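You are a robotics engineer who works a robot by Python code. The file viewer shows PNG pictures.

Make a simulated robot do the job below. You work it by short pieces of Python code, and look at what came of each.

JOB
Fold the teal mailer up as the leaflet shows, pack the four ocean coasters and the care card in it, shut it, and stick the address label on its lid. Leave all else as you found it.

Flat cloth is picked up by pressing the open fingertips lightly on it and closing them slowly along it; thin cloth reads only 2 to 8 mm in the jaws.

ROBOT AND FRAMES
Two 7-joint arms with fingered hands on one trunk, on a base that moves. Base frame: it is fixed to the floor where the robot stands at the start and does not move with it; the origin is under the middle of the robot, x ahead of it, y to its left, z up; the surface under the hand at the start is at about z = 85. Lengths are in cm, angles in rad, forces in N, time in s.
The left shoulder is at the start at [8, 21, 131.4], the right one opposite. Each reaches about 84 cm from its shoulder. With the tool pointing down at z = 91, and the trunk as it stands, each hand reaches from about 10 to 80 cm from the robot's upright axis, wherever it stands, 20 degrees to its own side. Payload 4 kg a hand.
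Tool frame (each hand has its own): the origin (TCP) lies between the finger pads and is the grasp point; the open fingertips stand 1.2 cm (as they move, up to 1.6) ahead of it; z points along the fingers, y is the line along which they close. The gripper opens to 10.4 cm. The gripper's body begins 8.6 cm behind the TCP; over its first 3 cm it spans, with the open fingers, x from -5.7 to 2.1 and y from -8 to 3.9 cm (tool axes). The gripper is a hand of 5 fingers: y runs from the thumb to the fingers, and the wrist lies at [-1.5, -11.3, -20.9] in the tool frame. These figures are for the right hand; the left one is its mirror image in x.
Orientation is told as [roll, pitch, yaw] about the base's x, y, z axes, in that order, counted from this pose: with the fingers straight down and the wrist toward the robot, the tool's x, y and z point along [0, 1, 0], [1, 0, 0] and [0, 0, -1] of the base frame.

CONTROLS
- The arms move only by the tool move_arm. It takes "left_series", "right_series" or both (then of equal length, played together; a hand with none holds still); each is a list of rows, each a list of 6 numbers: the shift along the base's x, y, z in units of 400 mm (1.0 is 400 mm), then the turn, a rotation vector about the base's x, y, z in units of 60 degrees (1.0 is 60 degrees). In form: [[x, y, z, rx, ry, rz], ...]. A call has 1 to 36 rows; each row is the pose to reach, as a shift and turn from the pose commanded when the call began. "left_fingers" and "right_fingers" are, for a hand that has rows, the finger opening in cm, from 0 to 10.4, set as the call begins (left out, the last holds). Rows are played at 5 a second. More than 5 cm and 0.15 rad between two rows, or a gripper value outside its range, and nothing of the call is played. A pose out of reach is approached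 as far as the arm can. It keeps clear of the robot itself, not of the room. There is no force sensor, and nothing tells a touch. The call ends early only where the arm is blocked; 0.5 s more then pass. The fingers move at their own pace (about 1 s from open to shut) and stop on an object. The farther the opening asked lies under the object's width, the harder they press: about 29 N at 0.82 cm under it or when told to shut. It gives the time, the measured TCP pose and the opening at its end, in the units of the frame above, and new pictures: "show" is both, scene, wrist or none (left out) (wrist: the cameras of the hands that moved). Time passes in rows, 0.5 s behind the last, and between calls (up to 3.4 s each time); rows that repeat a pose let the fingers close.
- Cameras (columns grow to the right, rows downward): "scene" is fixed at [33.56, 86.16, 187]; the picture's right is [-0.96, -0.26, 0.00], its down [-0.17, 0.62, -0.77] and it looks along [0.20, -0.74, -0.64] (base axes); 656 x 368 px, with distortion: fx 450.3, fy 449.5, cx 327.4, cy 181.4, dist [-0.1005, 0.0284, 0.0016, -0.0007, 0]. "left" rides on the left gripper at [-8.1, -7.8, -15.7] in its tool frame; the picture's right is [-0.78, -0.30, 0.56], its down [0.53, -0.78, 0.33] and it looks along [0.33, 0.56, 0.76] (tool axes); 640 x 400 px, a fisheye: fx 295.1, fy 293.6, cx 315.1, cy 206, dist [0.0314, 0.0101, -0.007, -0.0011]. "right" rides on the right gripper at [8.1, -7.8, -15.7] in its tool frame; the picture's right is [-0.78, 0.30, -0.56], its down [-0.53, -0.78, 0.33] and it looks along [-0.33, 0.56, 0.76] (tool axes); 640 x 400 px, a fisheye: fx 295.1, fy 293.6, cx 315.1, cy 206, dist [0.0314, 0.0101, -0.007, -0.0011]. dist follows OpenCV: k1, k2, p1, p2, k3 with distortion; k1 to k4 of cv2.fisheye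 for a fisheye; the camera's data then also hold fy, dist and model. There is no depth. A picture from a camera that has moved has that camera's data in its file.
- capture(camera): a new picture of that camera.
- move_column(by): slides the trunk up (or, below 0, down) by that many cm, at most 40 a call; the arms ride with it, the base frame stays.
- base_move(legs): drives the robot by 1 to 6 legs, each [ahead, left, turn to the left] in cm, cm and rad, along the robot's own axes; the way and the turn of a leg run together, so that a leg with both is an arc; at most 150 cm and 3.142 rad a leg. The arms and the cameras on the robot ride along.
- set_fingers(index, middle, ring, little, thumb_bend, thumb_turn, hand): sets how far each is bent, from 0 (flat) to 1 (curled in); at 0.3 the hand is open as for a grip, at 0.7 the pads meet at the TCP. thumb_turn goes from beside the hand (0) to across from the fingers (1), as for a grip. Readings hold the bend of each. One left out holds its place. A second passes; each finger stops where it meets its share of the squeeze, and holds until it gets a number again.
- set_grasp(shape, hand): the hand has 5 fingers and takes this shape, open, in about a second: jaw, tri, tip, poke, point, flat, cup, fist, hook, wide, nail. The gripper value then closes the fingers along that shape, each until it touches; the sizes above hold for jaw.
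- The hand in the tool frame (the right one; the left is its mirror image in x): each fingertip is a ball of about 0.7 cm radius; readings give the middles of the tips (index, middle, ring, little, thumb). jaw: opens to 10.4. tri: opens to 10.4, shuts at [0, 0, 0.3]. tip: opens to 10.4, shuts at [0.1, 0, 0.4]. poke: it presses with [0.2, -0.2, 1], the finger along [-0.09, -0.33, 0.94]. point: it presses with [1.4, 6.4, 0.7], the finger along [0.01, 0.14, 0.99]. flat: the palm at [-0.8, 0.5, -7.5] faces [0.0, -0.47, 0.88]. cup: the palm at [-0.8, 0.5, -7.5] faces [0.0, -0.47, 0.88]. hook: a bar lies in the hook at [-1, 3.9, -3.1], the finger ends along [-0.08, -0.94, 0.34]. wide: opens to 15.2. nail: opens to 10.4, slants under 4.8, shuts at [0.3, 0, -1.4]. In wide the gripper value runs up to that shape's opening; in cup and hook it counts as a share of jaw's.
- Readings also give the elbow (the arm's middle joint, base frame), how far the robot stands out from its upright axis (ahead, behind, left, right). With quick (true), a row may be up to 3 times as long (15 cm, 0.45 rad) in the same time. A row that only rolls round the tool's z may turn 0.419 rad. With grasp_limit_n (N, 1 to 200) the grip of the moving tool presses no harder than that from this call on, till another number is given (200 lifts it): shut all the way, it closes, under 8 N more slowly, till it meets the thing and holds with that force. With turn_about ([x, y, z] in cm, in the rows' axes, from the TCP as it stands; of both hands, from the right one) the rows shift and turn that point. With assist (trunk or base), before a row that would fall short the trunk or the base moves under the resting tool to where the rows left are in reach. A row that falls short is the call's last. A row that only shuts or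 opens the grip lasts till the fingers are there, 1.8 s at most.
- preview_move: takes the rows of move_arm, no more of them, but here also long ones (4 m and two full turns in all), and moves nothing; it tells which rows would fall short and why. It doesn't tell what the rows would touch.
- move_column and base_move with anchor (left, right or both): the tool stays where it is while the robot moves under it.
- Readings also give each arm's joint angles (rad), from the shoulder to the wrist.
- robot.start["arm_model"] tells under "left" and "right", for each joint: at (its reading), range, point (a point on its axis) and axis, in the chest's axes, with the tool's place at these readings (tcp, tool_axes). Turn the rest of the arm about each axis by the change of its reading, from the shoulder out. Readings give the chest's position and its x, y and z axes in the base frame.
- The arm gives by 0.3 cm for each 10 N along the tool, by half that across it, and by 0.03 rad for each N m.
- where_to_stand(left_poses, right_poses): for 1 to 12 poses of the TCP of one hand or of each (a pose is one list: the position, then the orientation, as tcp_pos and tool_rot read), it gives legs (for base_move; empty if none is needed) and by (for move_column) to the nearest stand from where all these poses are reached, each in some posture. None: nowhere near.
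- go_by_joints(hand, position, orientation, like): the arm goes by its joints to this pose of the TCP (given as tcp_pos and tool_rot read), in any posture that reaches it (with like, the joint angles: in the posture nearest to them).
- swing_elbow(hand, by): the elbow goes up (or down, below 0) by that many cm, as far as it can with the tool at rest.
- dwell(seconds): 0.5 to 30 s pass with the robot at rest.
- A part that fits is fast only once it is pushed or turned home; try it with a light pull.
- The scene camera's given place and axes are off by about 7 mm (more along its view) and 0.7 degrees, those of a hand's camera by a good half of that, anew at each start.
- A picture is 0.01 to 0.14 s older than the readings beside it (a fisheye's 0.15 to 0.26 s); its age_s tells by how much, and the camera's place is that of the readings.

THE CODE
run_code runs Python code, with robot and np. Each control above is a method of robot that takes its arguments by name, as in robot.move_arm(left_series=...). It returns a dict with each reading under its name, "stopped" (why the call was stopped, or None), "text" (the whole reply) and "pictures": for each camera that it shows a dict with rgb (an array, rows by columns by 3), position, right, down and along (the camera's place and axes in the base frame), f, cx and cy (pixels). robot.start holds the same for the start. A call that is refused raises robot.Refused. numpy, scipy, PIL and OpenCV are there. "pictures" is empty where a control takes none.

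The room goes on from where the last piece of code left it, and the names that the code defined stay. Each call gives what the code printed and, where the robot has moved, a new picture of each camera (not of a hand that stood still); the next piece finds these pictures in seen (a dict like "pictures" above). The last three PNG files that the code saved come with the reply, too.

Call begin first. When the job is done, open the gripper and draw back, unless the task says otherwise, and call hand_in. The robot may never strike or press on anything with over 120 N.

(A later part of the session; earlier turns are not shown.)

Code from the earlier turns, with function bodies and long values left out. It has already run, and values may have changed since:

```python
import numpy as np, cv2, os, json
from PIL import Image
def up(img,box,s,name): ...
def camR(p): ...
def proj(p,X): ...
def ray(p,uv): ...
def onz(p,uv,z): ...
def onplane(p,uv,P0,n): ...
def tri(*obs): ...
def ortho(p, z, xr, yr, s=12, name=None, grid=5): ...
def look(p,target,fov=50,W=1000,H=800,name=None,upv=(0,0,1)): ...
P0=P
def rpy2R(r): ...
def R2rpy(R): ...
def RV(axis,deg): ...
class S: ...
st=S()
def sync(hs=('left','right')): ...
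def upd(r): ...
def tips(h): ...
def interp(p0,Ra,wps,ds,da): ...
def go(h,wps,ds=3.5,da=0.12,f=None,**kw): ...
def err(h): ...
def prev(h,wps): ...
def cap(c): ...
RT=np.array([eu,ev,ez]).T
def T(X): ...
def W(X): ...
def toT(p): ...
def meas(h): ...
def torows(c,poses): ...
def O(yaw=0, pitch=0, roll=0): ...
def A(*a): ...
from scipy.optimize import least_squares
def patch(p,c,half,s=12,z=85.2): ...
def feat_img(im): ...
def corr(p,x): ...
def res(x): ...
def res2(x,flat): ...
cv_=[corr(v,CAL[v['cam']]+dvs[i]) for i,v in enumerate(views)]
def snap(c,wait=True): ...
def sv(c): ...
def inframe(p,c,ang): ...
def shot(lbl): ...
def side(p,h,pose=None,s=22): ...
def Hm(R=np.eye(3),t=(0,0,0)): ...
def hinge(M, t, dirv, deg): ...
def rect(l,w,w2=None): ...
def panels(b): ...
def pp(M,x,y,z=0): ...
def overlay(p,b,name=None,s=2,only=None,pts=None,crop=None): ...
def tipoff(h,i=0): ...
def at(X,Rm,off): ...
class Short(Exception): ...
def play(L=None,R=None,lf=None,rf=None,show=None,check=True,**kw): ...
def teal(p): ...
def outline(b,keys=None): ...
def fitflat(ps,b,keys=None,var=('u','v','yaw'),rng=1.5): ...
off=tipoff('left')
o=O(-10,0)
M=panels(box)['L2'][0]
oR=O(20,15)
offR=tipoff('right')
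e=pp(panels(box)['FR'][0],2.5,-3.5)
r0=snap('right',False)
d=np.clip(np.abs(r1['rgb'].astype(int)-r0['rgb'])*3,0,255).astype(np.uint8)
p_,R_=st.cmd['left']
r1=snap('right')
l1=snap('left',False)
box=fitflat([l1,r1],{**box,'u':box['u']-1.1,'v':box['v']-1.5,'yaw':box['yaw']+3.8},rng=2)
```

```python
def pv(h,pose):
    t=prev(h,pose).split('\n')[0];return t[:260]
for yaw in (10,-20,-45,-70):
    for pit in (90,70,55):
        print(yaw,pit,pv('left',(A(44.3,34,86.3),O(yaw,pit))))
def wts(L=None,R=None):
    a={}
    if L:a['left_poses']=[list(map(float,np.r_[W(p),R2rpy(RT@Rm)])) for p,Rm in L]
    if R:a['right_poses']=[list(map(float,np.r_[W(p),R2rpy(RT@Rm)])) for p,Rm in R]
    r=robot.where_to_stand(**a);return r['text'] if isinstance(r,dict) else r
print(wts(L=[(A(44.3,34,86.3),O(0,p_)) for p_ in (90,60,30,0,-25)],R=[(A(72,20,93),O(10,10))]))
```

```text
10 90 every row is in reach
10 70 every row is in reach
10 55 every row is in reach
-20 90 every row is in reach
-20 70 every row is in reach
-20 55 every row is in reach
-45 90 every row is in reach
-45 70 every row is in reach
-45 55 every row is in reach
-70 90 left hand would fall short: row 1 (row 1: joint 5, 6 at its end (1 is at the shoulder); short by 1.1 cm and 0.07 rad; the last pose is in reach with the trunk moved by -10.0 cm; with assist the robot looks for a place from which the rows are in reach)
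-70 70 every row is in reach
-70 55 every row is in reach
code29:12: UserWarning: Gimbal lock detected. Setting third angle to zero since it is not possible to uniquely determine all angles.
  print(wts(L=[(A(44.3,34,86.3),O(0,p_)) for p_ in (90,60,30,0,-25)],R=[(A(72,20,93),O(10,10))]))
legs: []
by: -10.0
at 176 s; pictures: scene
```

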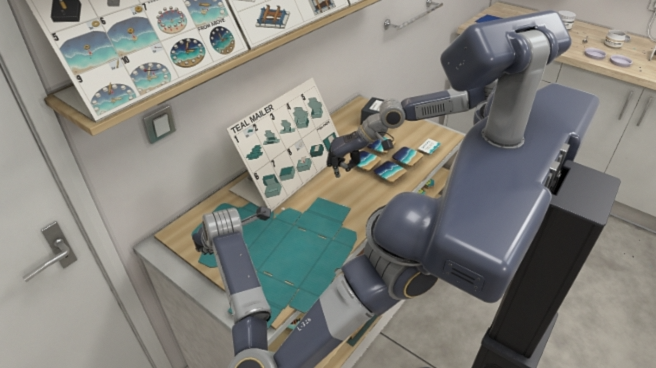

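```python
upd(robot.set_grasp(shape='point',hand='right'));upd(robot.dwell(seconds=0.5));offR=tipoff('right');print(offR)
oR=O(5,30)
go('right',[at(A(72,22,98),oR,offR),at(A(76.5,22,92),oR,offR)])
upd(robot.set_grasp(shape='jaw',hand='left'))
oL=O(-10,75)
go('left',[(A(46,44,102),O(-15,30)),(A(37,37,92),oL),(A(39,34.5,86.9),oL)],f=4.5)
r1=snap('right');l1=snap('left',False)
print(tips('left'),tips('right')[0],T(st.r['left_elbow']))
Image.fromarray(np.vstack([overlay(r1,box,pts=[tips('right')[0],A(76.6,20.2,86.5),A(78.3,20.25,89.5)]),overlay(l1,box,pts=tips('left'))])).save('a.png')
```

```text
[ 1.42  6.34 -0.03]
[[40.02 33.95 89.76]
 [40.28 35.6  89.85]
 [40.17 37.29 90.07]
 [39.44 38.98 90.46]
 [38.52 34.91 84.02]] [76.64 22.24 91.75] [  4.77  55.13 105.27]
at 189 s; pictures: scene, right, left, a.png
```

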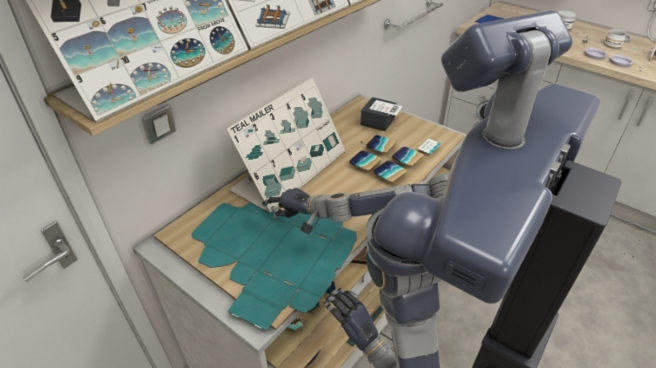

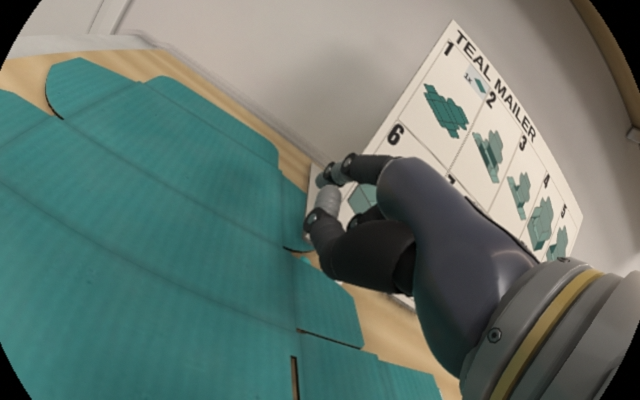

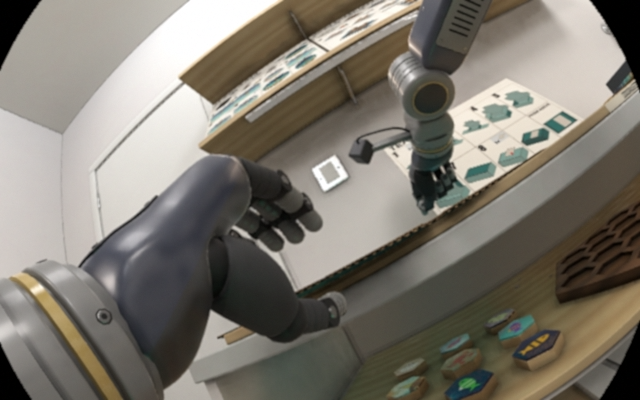

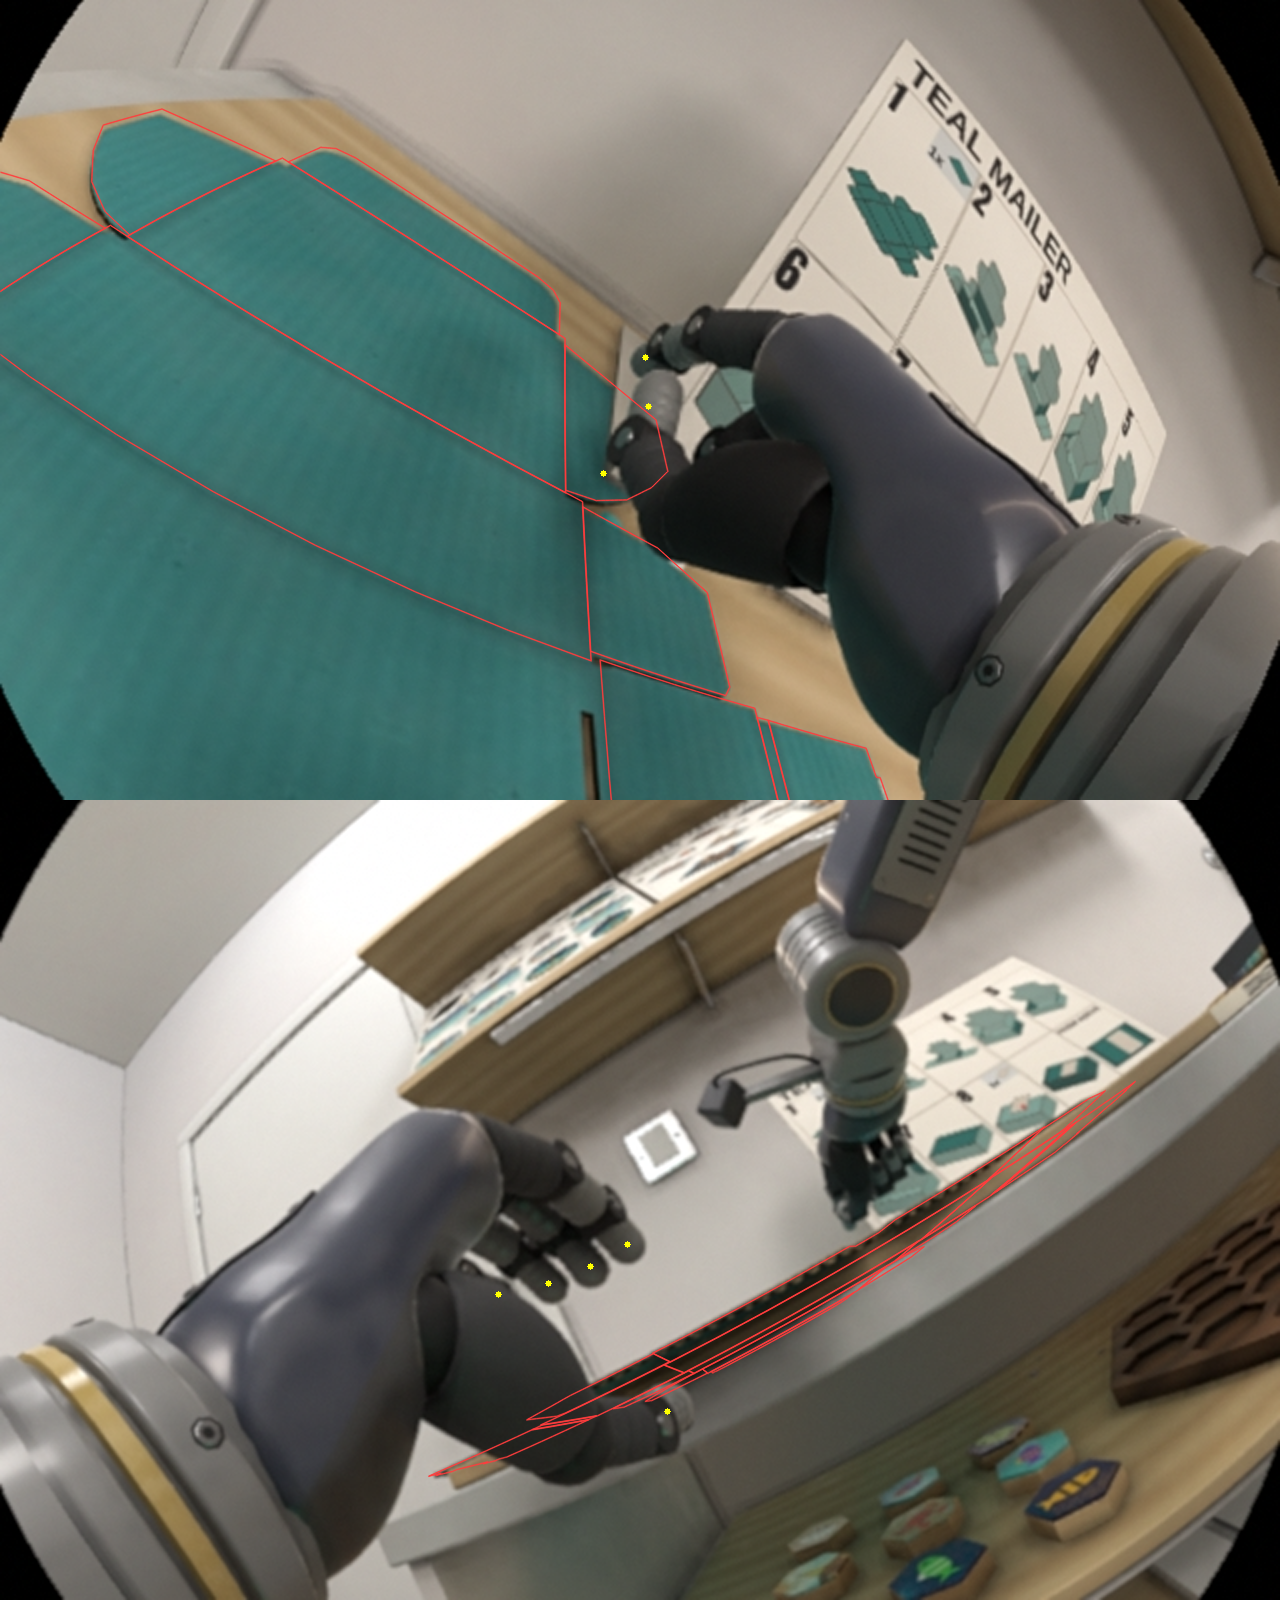

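```python
oL=O(5,78)
go('left',[(A(41,33.3,86.5),oL),(A(44.6,33.3,86.35),oL)],ds=1.5)
play(L=[st.cmd['left']]*3,lf=0,grasp_limit_n=15)
print(st.r['left_gripper_width'],tips('left'),err('left'))
go('right',[at(A(79.5,21.8,88.8),oR,offR),at(A(79.5,20.9,88.8),oR,offR)],ds=1)
r0=snap('right')
p_,R_=st.cmd['left']
go('left',(p_+A(-0.5,2.5,0),R_),ds=0.4);print(st.r['left_gripper_width'],err('left'))
r1=snap('right');s1=snap('scene',False)
box=fitflat([s1,r1],{**box,'u':box['u']-.5,'v':box['v']+2.0},rng=2)
d=np.clip(np.abs(r1['rgb'].astype(int)-r0['rgb'])*3,0,255).astype(np.uint8)
Image.fromarray(np.vstack([overlay(r1,box,pts=tips('left')[:1]),cv2.resize(d,None,fx=2,fy=2)])).save('a.png')
```

```text
0.03 [[45.24 32.7  86.92]
 [45.08 34.57 87.1 ]
 [44.55 36.3  87.01]
 [43.13 37.59 87.1 ]
 [44.83 33.46 85.62]] (array([0.06, 0.18, 0.29]), array([ 0.2 , -0.31,  0.03]))
0.03 (array([ 0.17, -0.06,  0.24]), array([-0.09, -0.1 , -0.11]))
{'u': 57.77, 'v': 29.72, 'yaw': 6.74} 48 0.04
at 197 s; pictures: scene, right, left, a.png
```

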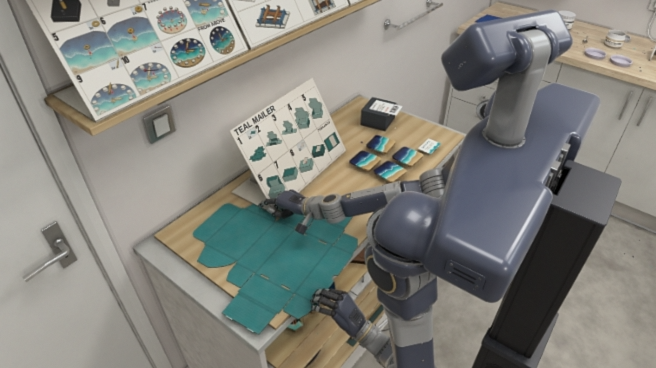

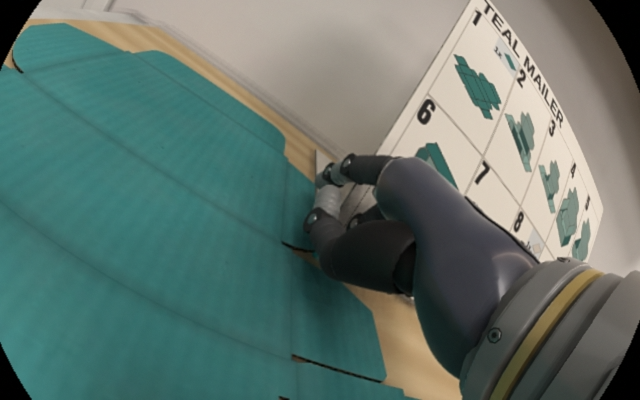

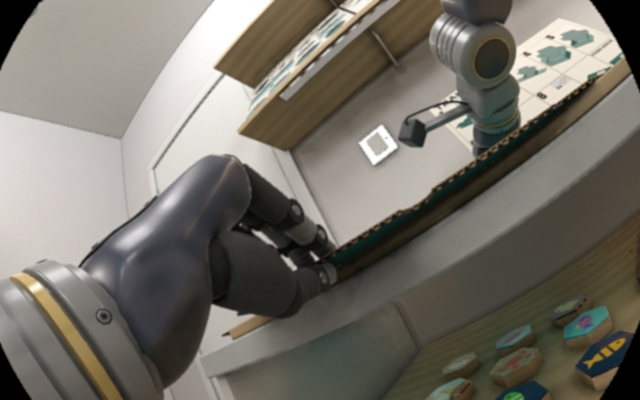

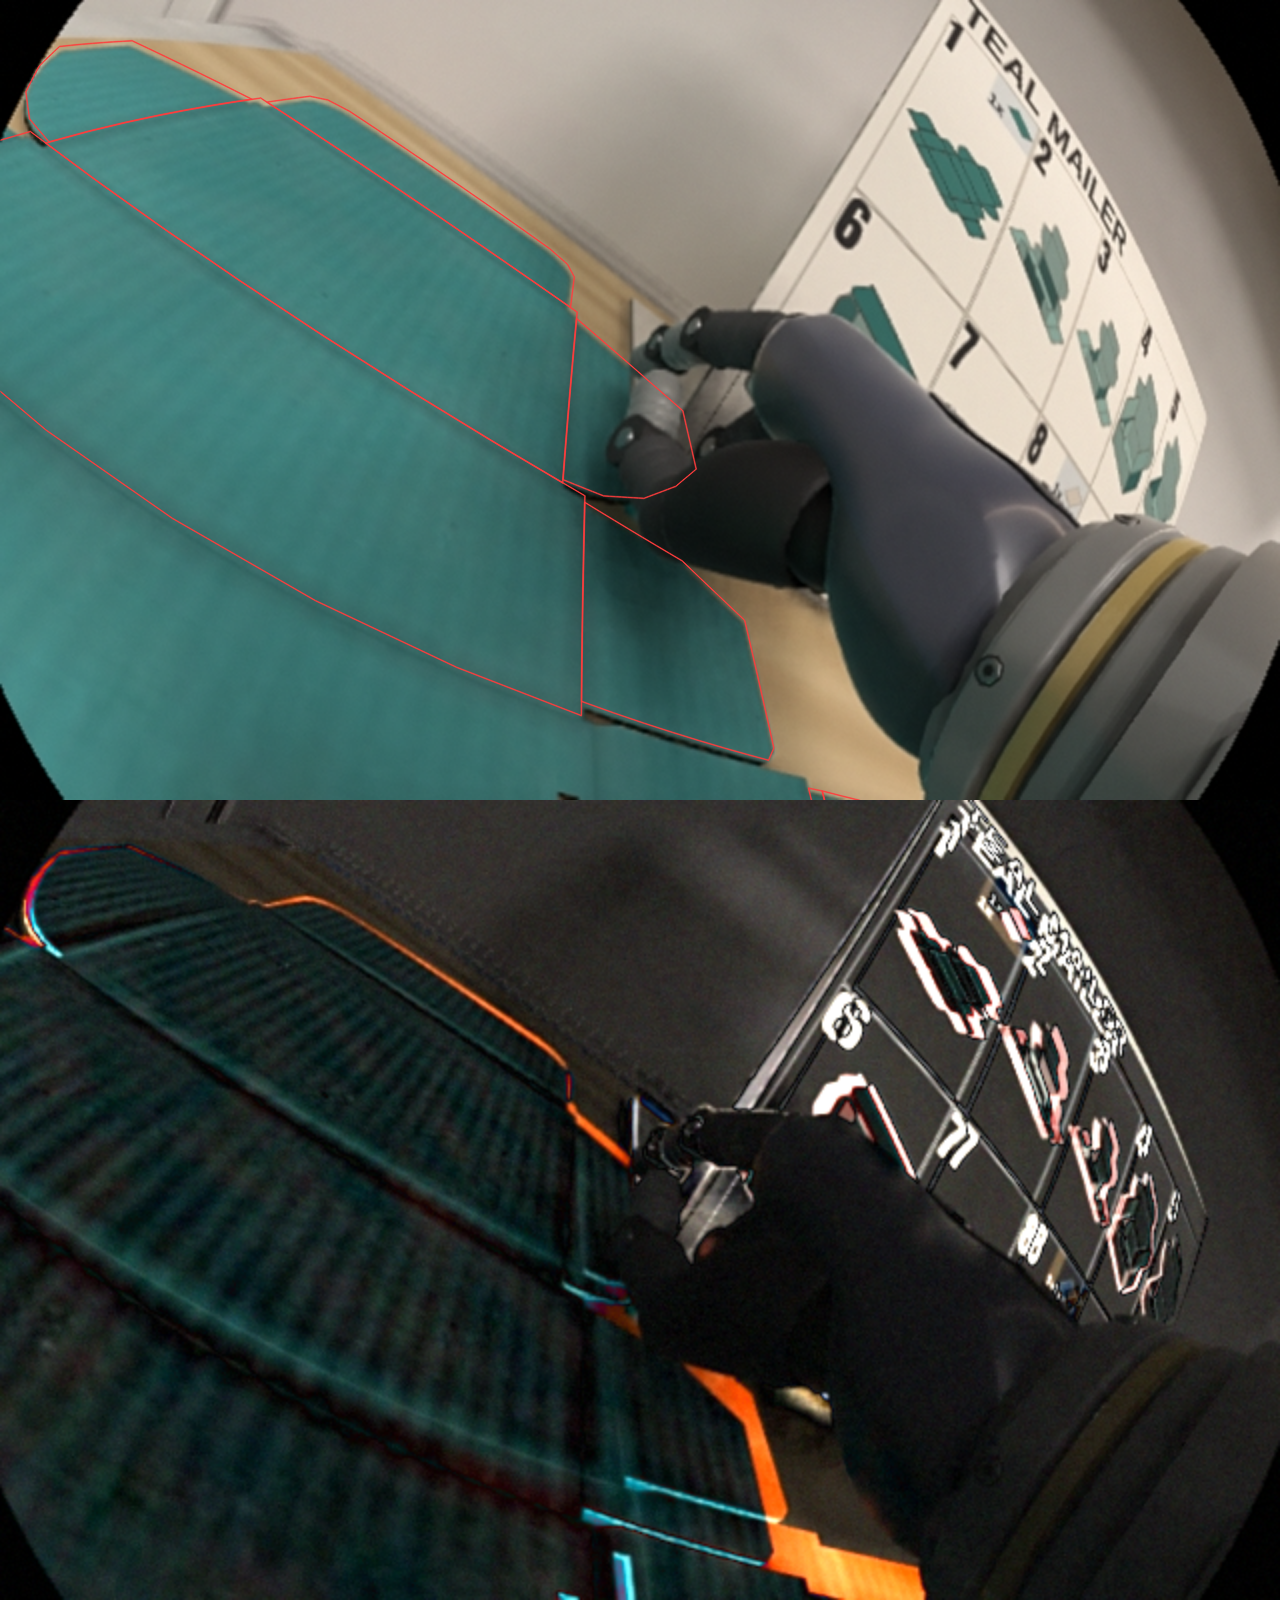

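```python
go('right',at(A(75.5,21.5,93),oR,offR),ds=1.5)
upd(robot.set_fingers(index=0.3,middle=0.6,hand='right'));upd(robot.dwell(seconds=1.0));print(st.r['right_fingertips'])
r0=snap('right');ortho(r0,86.4,(66,100),(5,35),25,'b.png',grid=2)
print(tips('right'))
```

```text
[[0.56, 5.78, 0.3], [-1.08, 1.93, 0.24], [-2.46, -1.01, -6.3], [-3.68, -1.07, -6.66], [1.88, 3.08, -2.77]]
[[75.41 20.94 92.32]
 [72.33 19.01 90.31]
 [66.49 17.21 94.65]
 [66.36 15.97 94.93]
 [71.44 21.95 93.62]]
at 202 s; pictures: scene, right, b.png
```

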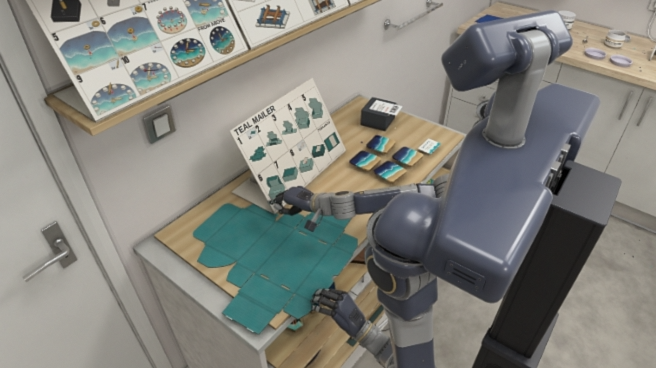

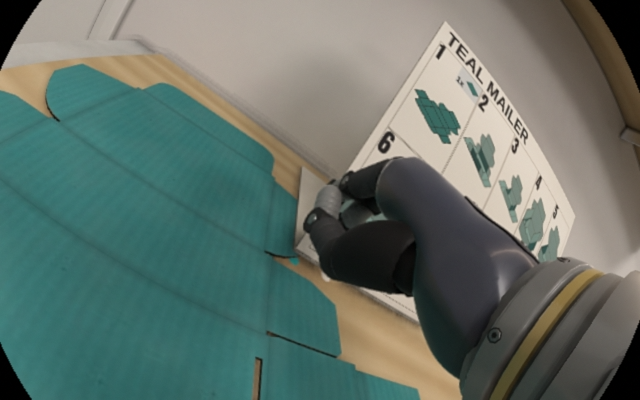

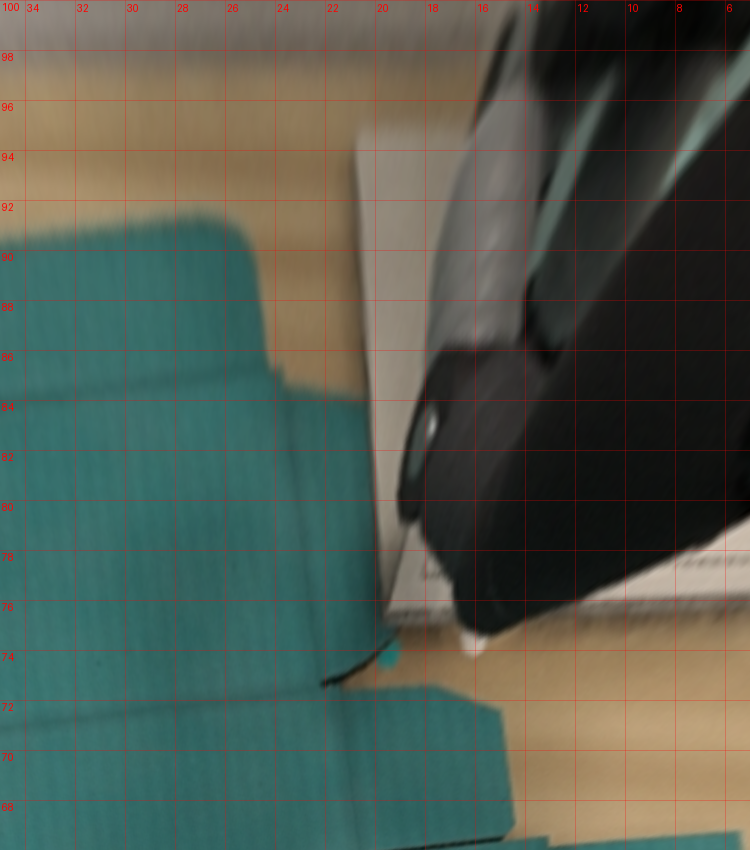

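```python
p_,R_=st.cmd['right']
go('right',(p_+A(3.4,-0.15,-2.0),R_),ds=0.8);print(tips('right')[:2])
r0=snap('right')
p_,R_=st.cmd['left']
go('left',(p_+A(-3.4,2.0,0),R_),ds=0.4);print(st.r['left_gripper_width'],err('left'))
r1=snap('right');s1=snap('scene',False)
box=fitflat([s1,r1],{**box,'u':box['u']-3.4,'v':box['v']+2.0},rng=2)
d=np.clip(np.abs(r1['rgb'].astype(int)-r0['rgb'])*3,0,255).astype(np.uint8)
Image.fromarray(np.vstack([overlay(r1,box,pts=tips('left')[:1]),cv2.resize(d,None,fx=2,fy=2)])).save('a.png')
```

```text
[[78.75 20.85 90.49]
 [75.68 18.91 88.49]]
0.03 (array([0.12, 0.01, 0.19]), array([-0.03, -0.04, -0.  ]))
{'u': 54.45, 'v': 31.64, 'yaw': 6.15} 63 0.03
at 207 s; pictures: scene, right, left, a.png
```

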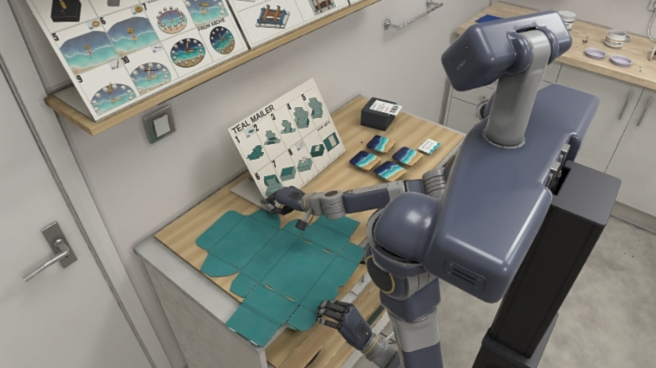

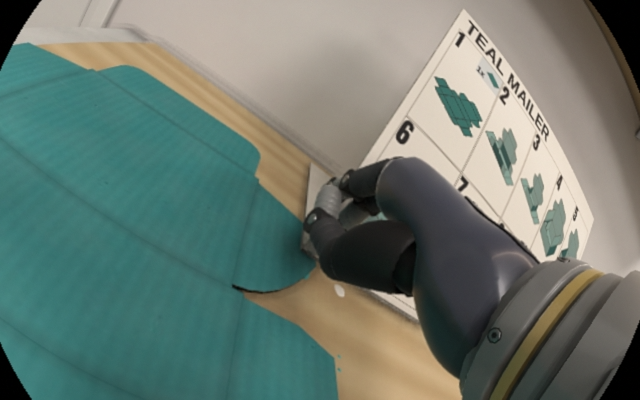

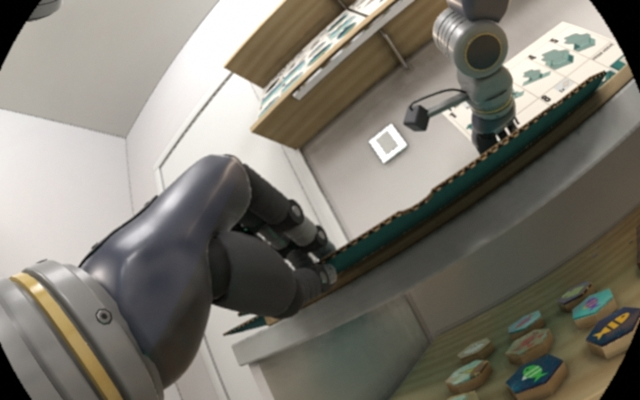

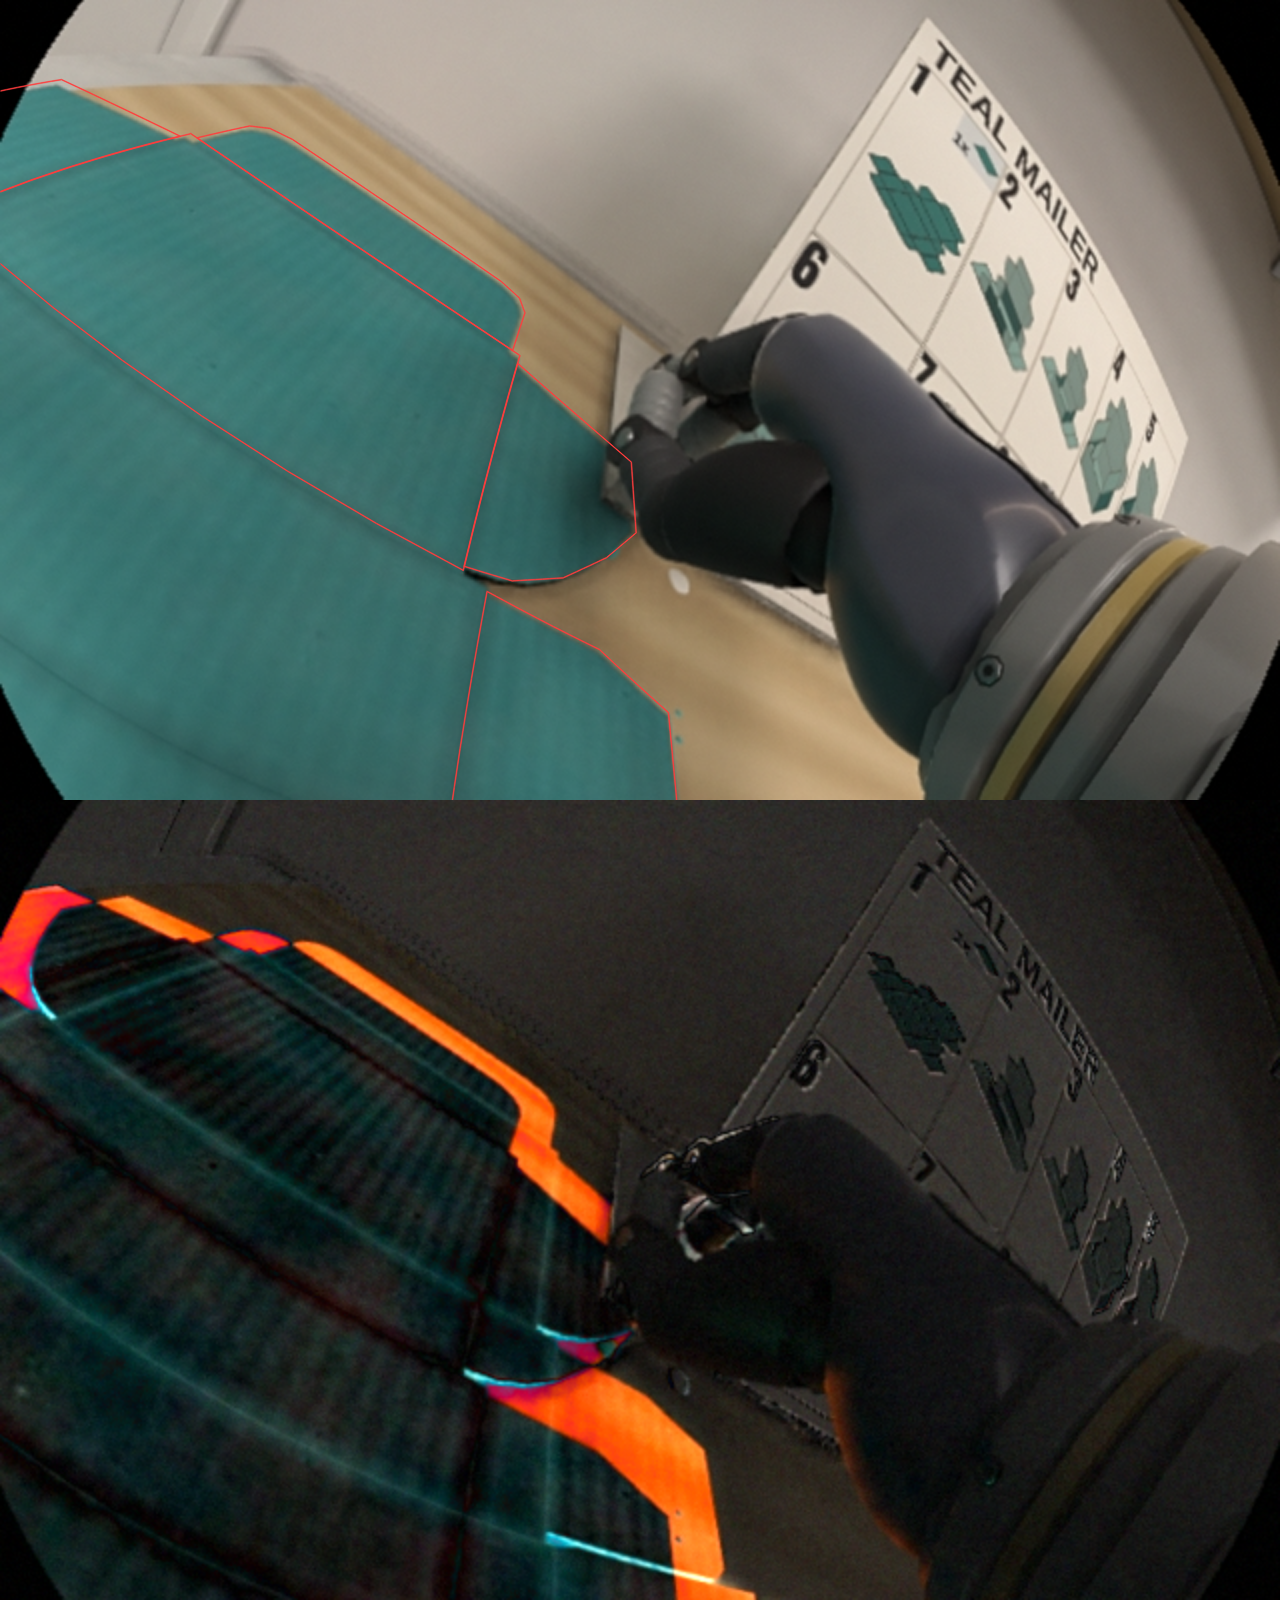

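```python
p_,R_=st.cmd['left']
go('left',(p_+A(-1.6,3.4,0),RV((0,0,1),2)@R_),ds=0.4);print(st.r['left_gripper_width'],err('left'))
p_,R_=st.cmd['right']
go('right',(p_+A(1.1,-1.1,0),R_),ds=0.3)
go('right',(p_+A(-5,1,5),R_),ds=1.5)
go('right',(A(58,14,104),O(40,10)))
r1=snap('right');s1=snap('scene',False)
box=fitflat([s1,r1],{**box,'u':box['u']-1.6,'v':box['v']+3.0},rng=2)
overlay(r1,box,'a.png')
Image.fromarray(np.hstack([cv2.resize(im[60:220,215:365],None,fx=4,fy=4,interpolation=cv2.INTER_CUBIC) for im in (P0['scene']['rgb'],s1['rgb'])])).save('b.png')
```

```text
0.03 (array([0.03, 0.03, 0.08]), array([ 0.11, -0.2 , -0.47]))
{'u': 52.2, 'v': 34.41, 'yaw': 3.49} 120 0.04
at 215 s; pictures: scene, right, left, a.png, b.png
```

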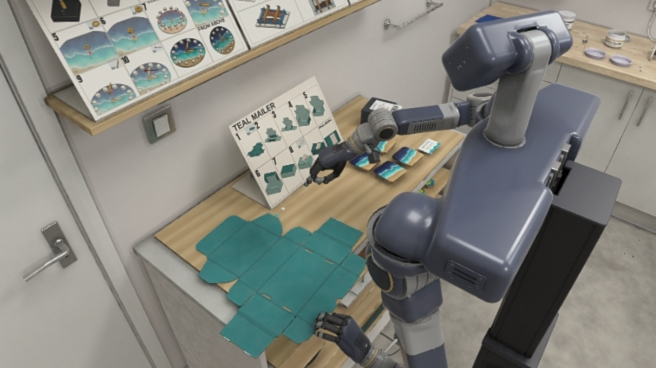

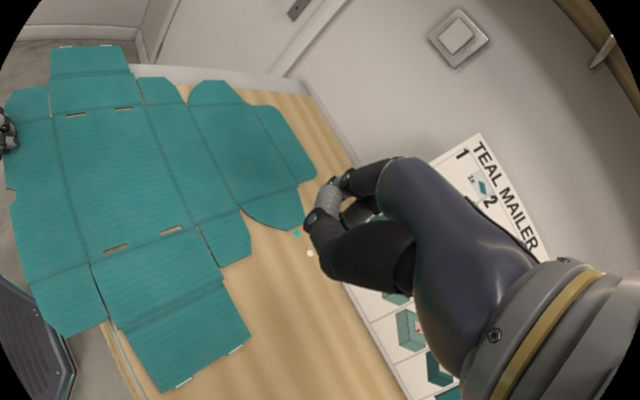

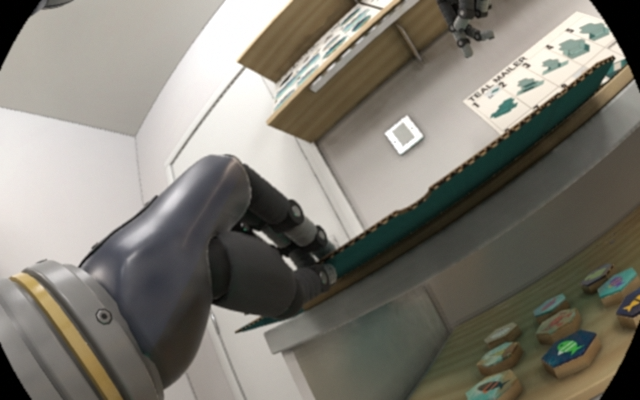

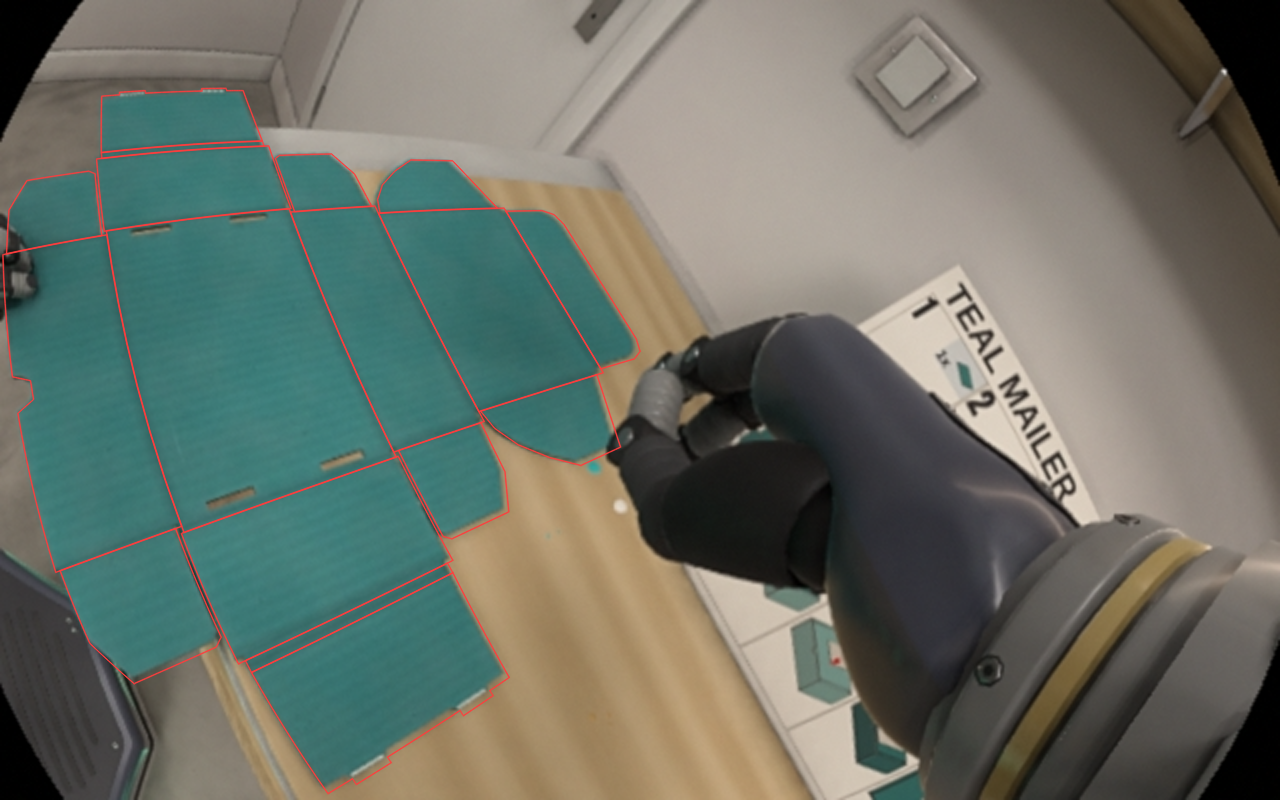

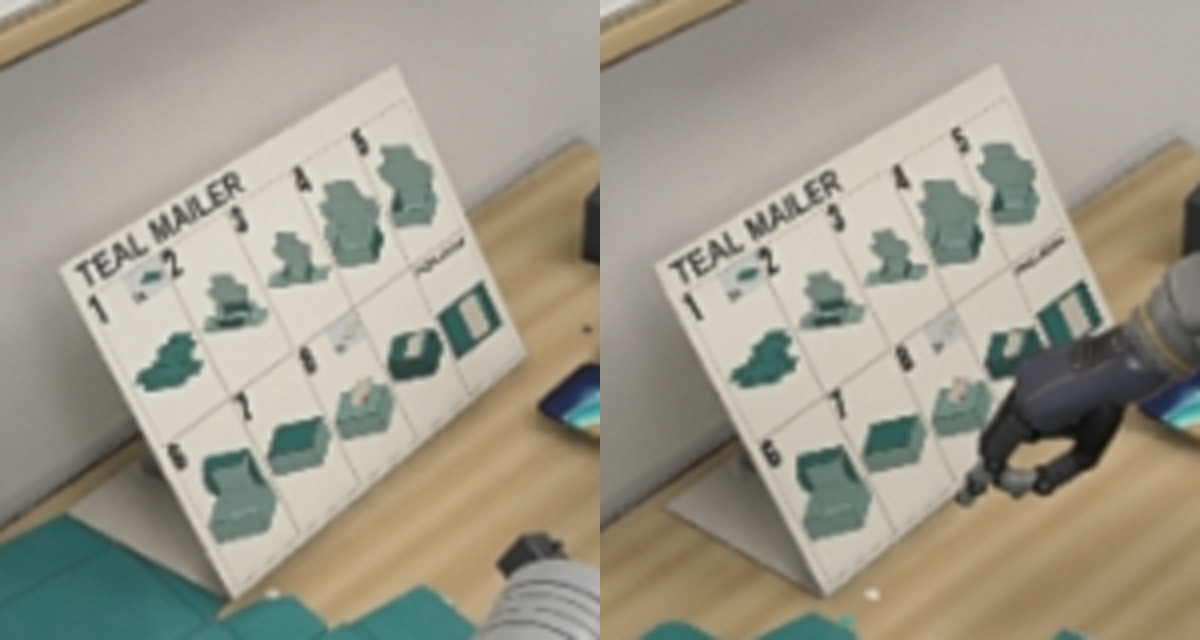

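```python
def Bm(b=None):
    b=b or box;return Hm(RV((0,0,1),b['yaw']),(b['u'],b['v'],b['z']))
def B(a,b_,z=0): return pp(Bm(),a,b_,z)
def Binv(X): return (np.linalg.inv(Bm())@np.r_[X,1])[:3]
def OB(yaw=0,pitch=0,roll=0): return O(yaw+box['yaw'],pitch,roll)
upd(robot.set_grasp(shape='poke',hand='right'));upd(robot.dwell(seconds=0.5));offR=tipoff('right')
oR=OB(70,10)
go('right',[at(B(2,-5,8),oR,offR),at(B(2,-5,2),oR,offR)]);go('right',at(B(2,-5,0.35),oR,offR),ds=0.6);print(err('right'),Binv(tips('right')[0]))
pin=np.mean([tips('left')[4],(tips('left')[0]+tips('left')[1])/2],0);print('pinch',Binv(pin))
pL0,RL0=st.cmd['left'];poff=A(0,0,0.35)
q0=Binv(pL0+RL0@poff);print(q0)
def frontpose(ang,k=0.85):
    r=-6.7-q0[0];X=B(-6.7-r*np.cos(np.radians(ang)),q0[1],-0.1+r*np.sin(np.radians(ang)))
    return at(X,RV(Bm()[:3,1],ang*k)@RL0,poff)
print(prev('left',[frontpose(a_) for a_ in (30,60,90,120,135)]))
play(L=[frontpose(a_) for a_ in np.arange(5,61,5)]);print(err('left'),st.r['left_gripper_width'])
r0=snap('right');s0=snap('scene',False)
play(L=[st.cmd['left']]*3,lf=8);upd(robot.dwell(seconds=1))
r1=snap('right');s1=snap('scene',False)
Image.fromarray(np.vstack([overlay(r0,{**box,'F':60}),overlay(r1,{**box,'F':40})])).save('a.png')
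```

```text
(array([0.08, 0.33, 0.52]), array([ 0.13, -0.27, -0.24])) [ 2.1 -4.8  0.9]
pinch [-12.36   7.63  -0.28]
[-12.32   7.6   -0.12]
left hand would fall short: row 4, 5 (row 4: joint 5, 7 at its end (1 is at the shoulder); short by 1.4 cm and 0.192 rad; another posture of the arm reaches the last pose; with assist the robot looks for a place from which the rows are in reach)
left fingertips at the last pose, as now bent (base frame): [[61.4, 19.0, 90.1], [62.1, 20.5, 90.1], [62.8, 22.0, 90.6], [63.9, 23.2, 91.8], [60.8, 19.8, 90.9]]
(array([0.07, 0.18, 0.28]), array([-0.2 , -0.33, -0.  ])) 0.03
at 229 s; pictures: scene, right, left, a.png
```

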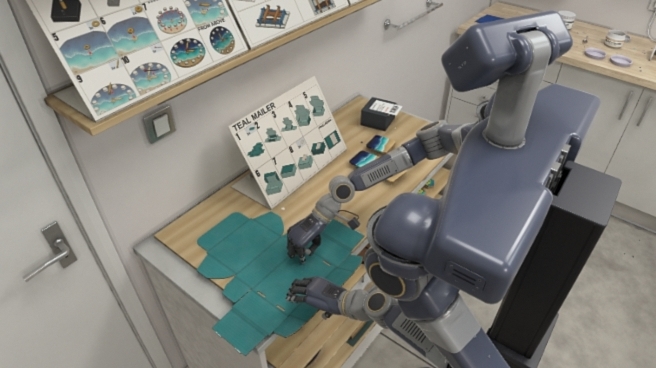

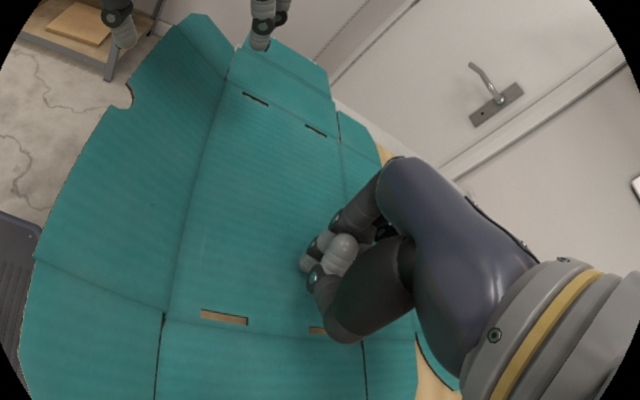

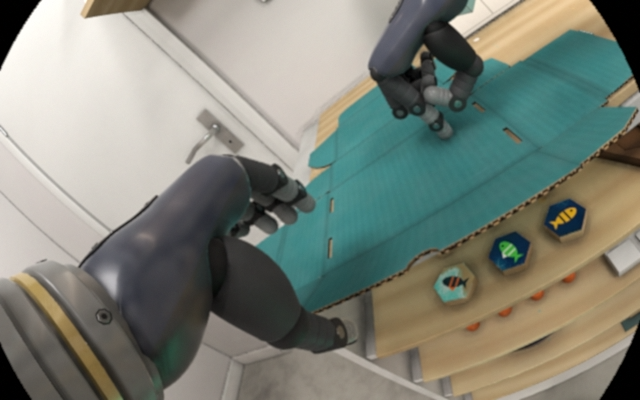

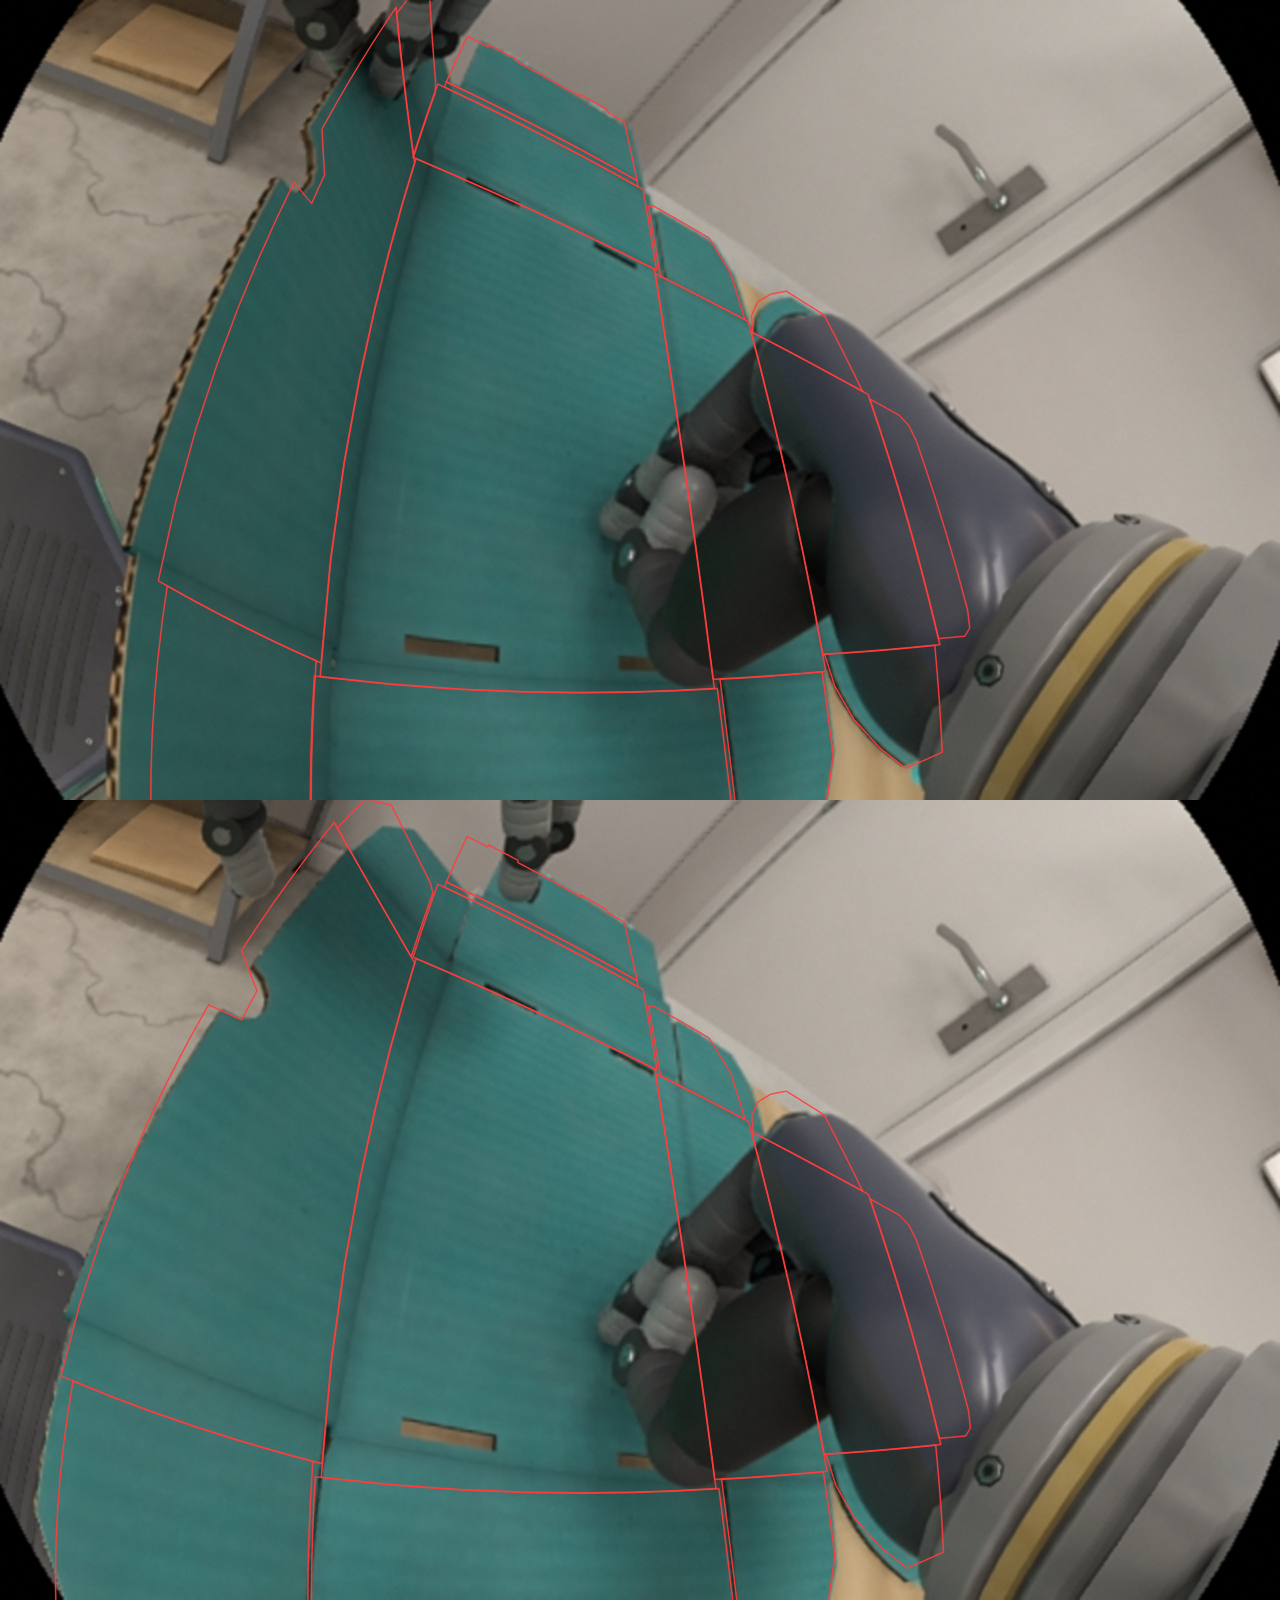

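```python
def fitpts(b,obs,var,s=2,w=None):
    b=dict(b)
    def f(x):
        bb=dict(b);bb.update(zip(var,x));Pn=panels(bb)
        r=[proj(p,pp(Pn[k][0],*q))-((A(*uv)+.5)/s-.5) for p,k,q,uv in obs]
        return np.r_[np.concatenate(r),(x-[b[k] for k in var])*0.02]
    so=least_squares(f,[b[k] for k in var],loss='soft_l1');b.update({k:round(float(v),2) for k,v in zip(var,so.x)})
    print({k:b[k] for k in var},np.linalg.norm(so.fun[:2*len(obs)].reshape(-1,2),axis=1).round(1));return b
b0=fitpts({**box,'F':60},[(r0,'base',(-3.55,-9.75),(452,649)),(r0,'base',(-3.55,9.75),(493,192)),(r0,'base',(3.55,9.75),(615,254)),(r0,'F',(7.15,10.05),(128,548)),(r0,'F',(7.15,1.15),(279,178))],('u','v','yaw','F'))
box=fitpts({**box,'F':30},[(r1,'base',(-3.55,-9.75),(448,635)),(r1,'base',(-3.55,9.75),(511,197)),(r1,'base',(3.55,9.75),(632,261)),(r1,'F',(7.15,10.05),(67,514)),(r1,'F',(6.05,0),(265,195))],('u','v','yaw','F'))
upd(robot.dwell(seconds=10));r2=snap('right');l2=snap('left',False)
Image.fromarray(np.vstack([overlay(r2,box),overlay(l2,box)])).save('a.png')
```

```text
{'u': 52.68, 'v': 34.82, 'yaw': 2.56, 'F': 50.74} [1.3 1.5 0.8 1.9 2.2]
{'u': 53.07, 'v': 35.02, 'yaw': -0.2, 'F': 28.26} [0.7 1.3 0.8 1.1 4.8]
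at 239 s; pictures: scene, a.png
```

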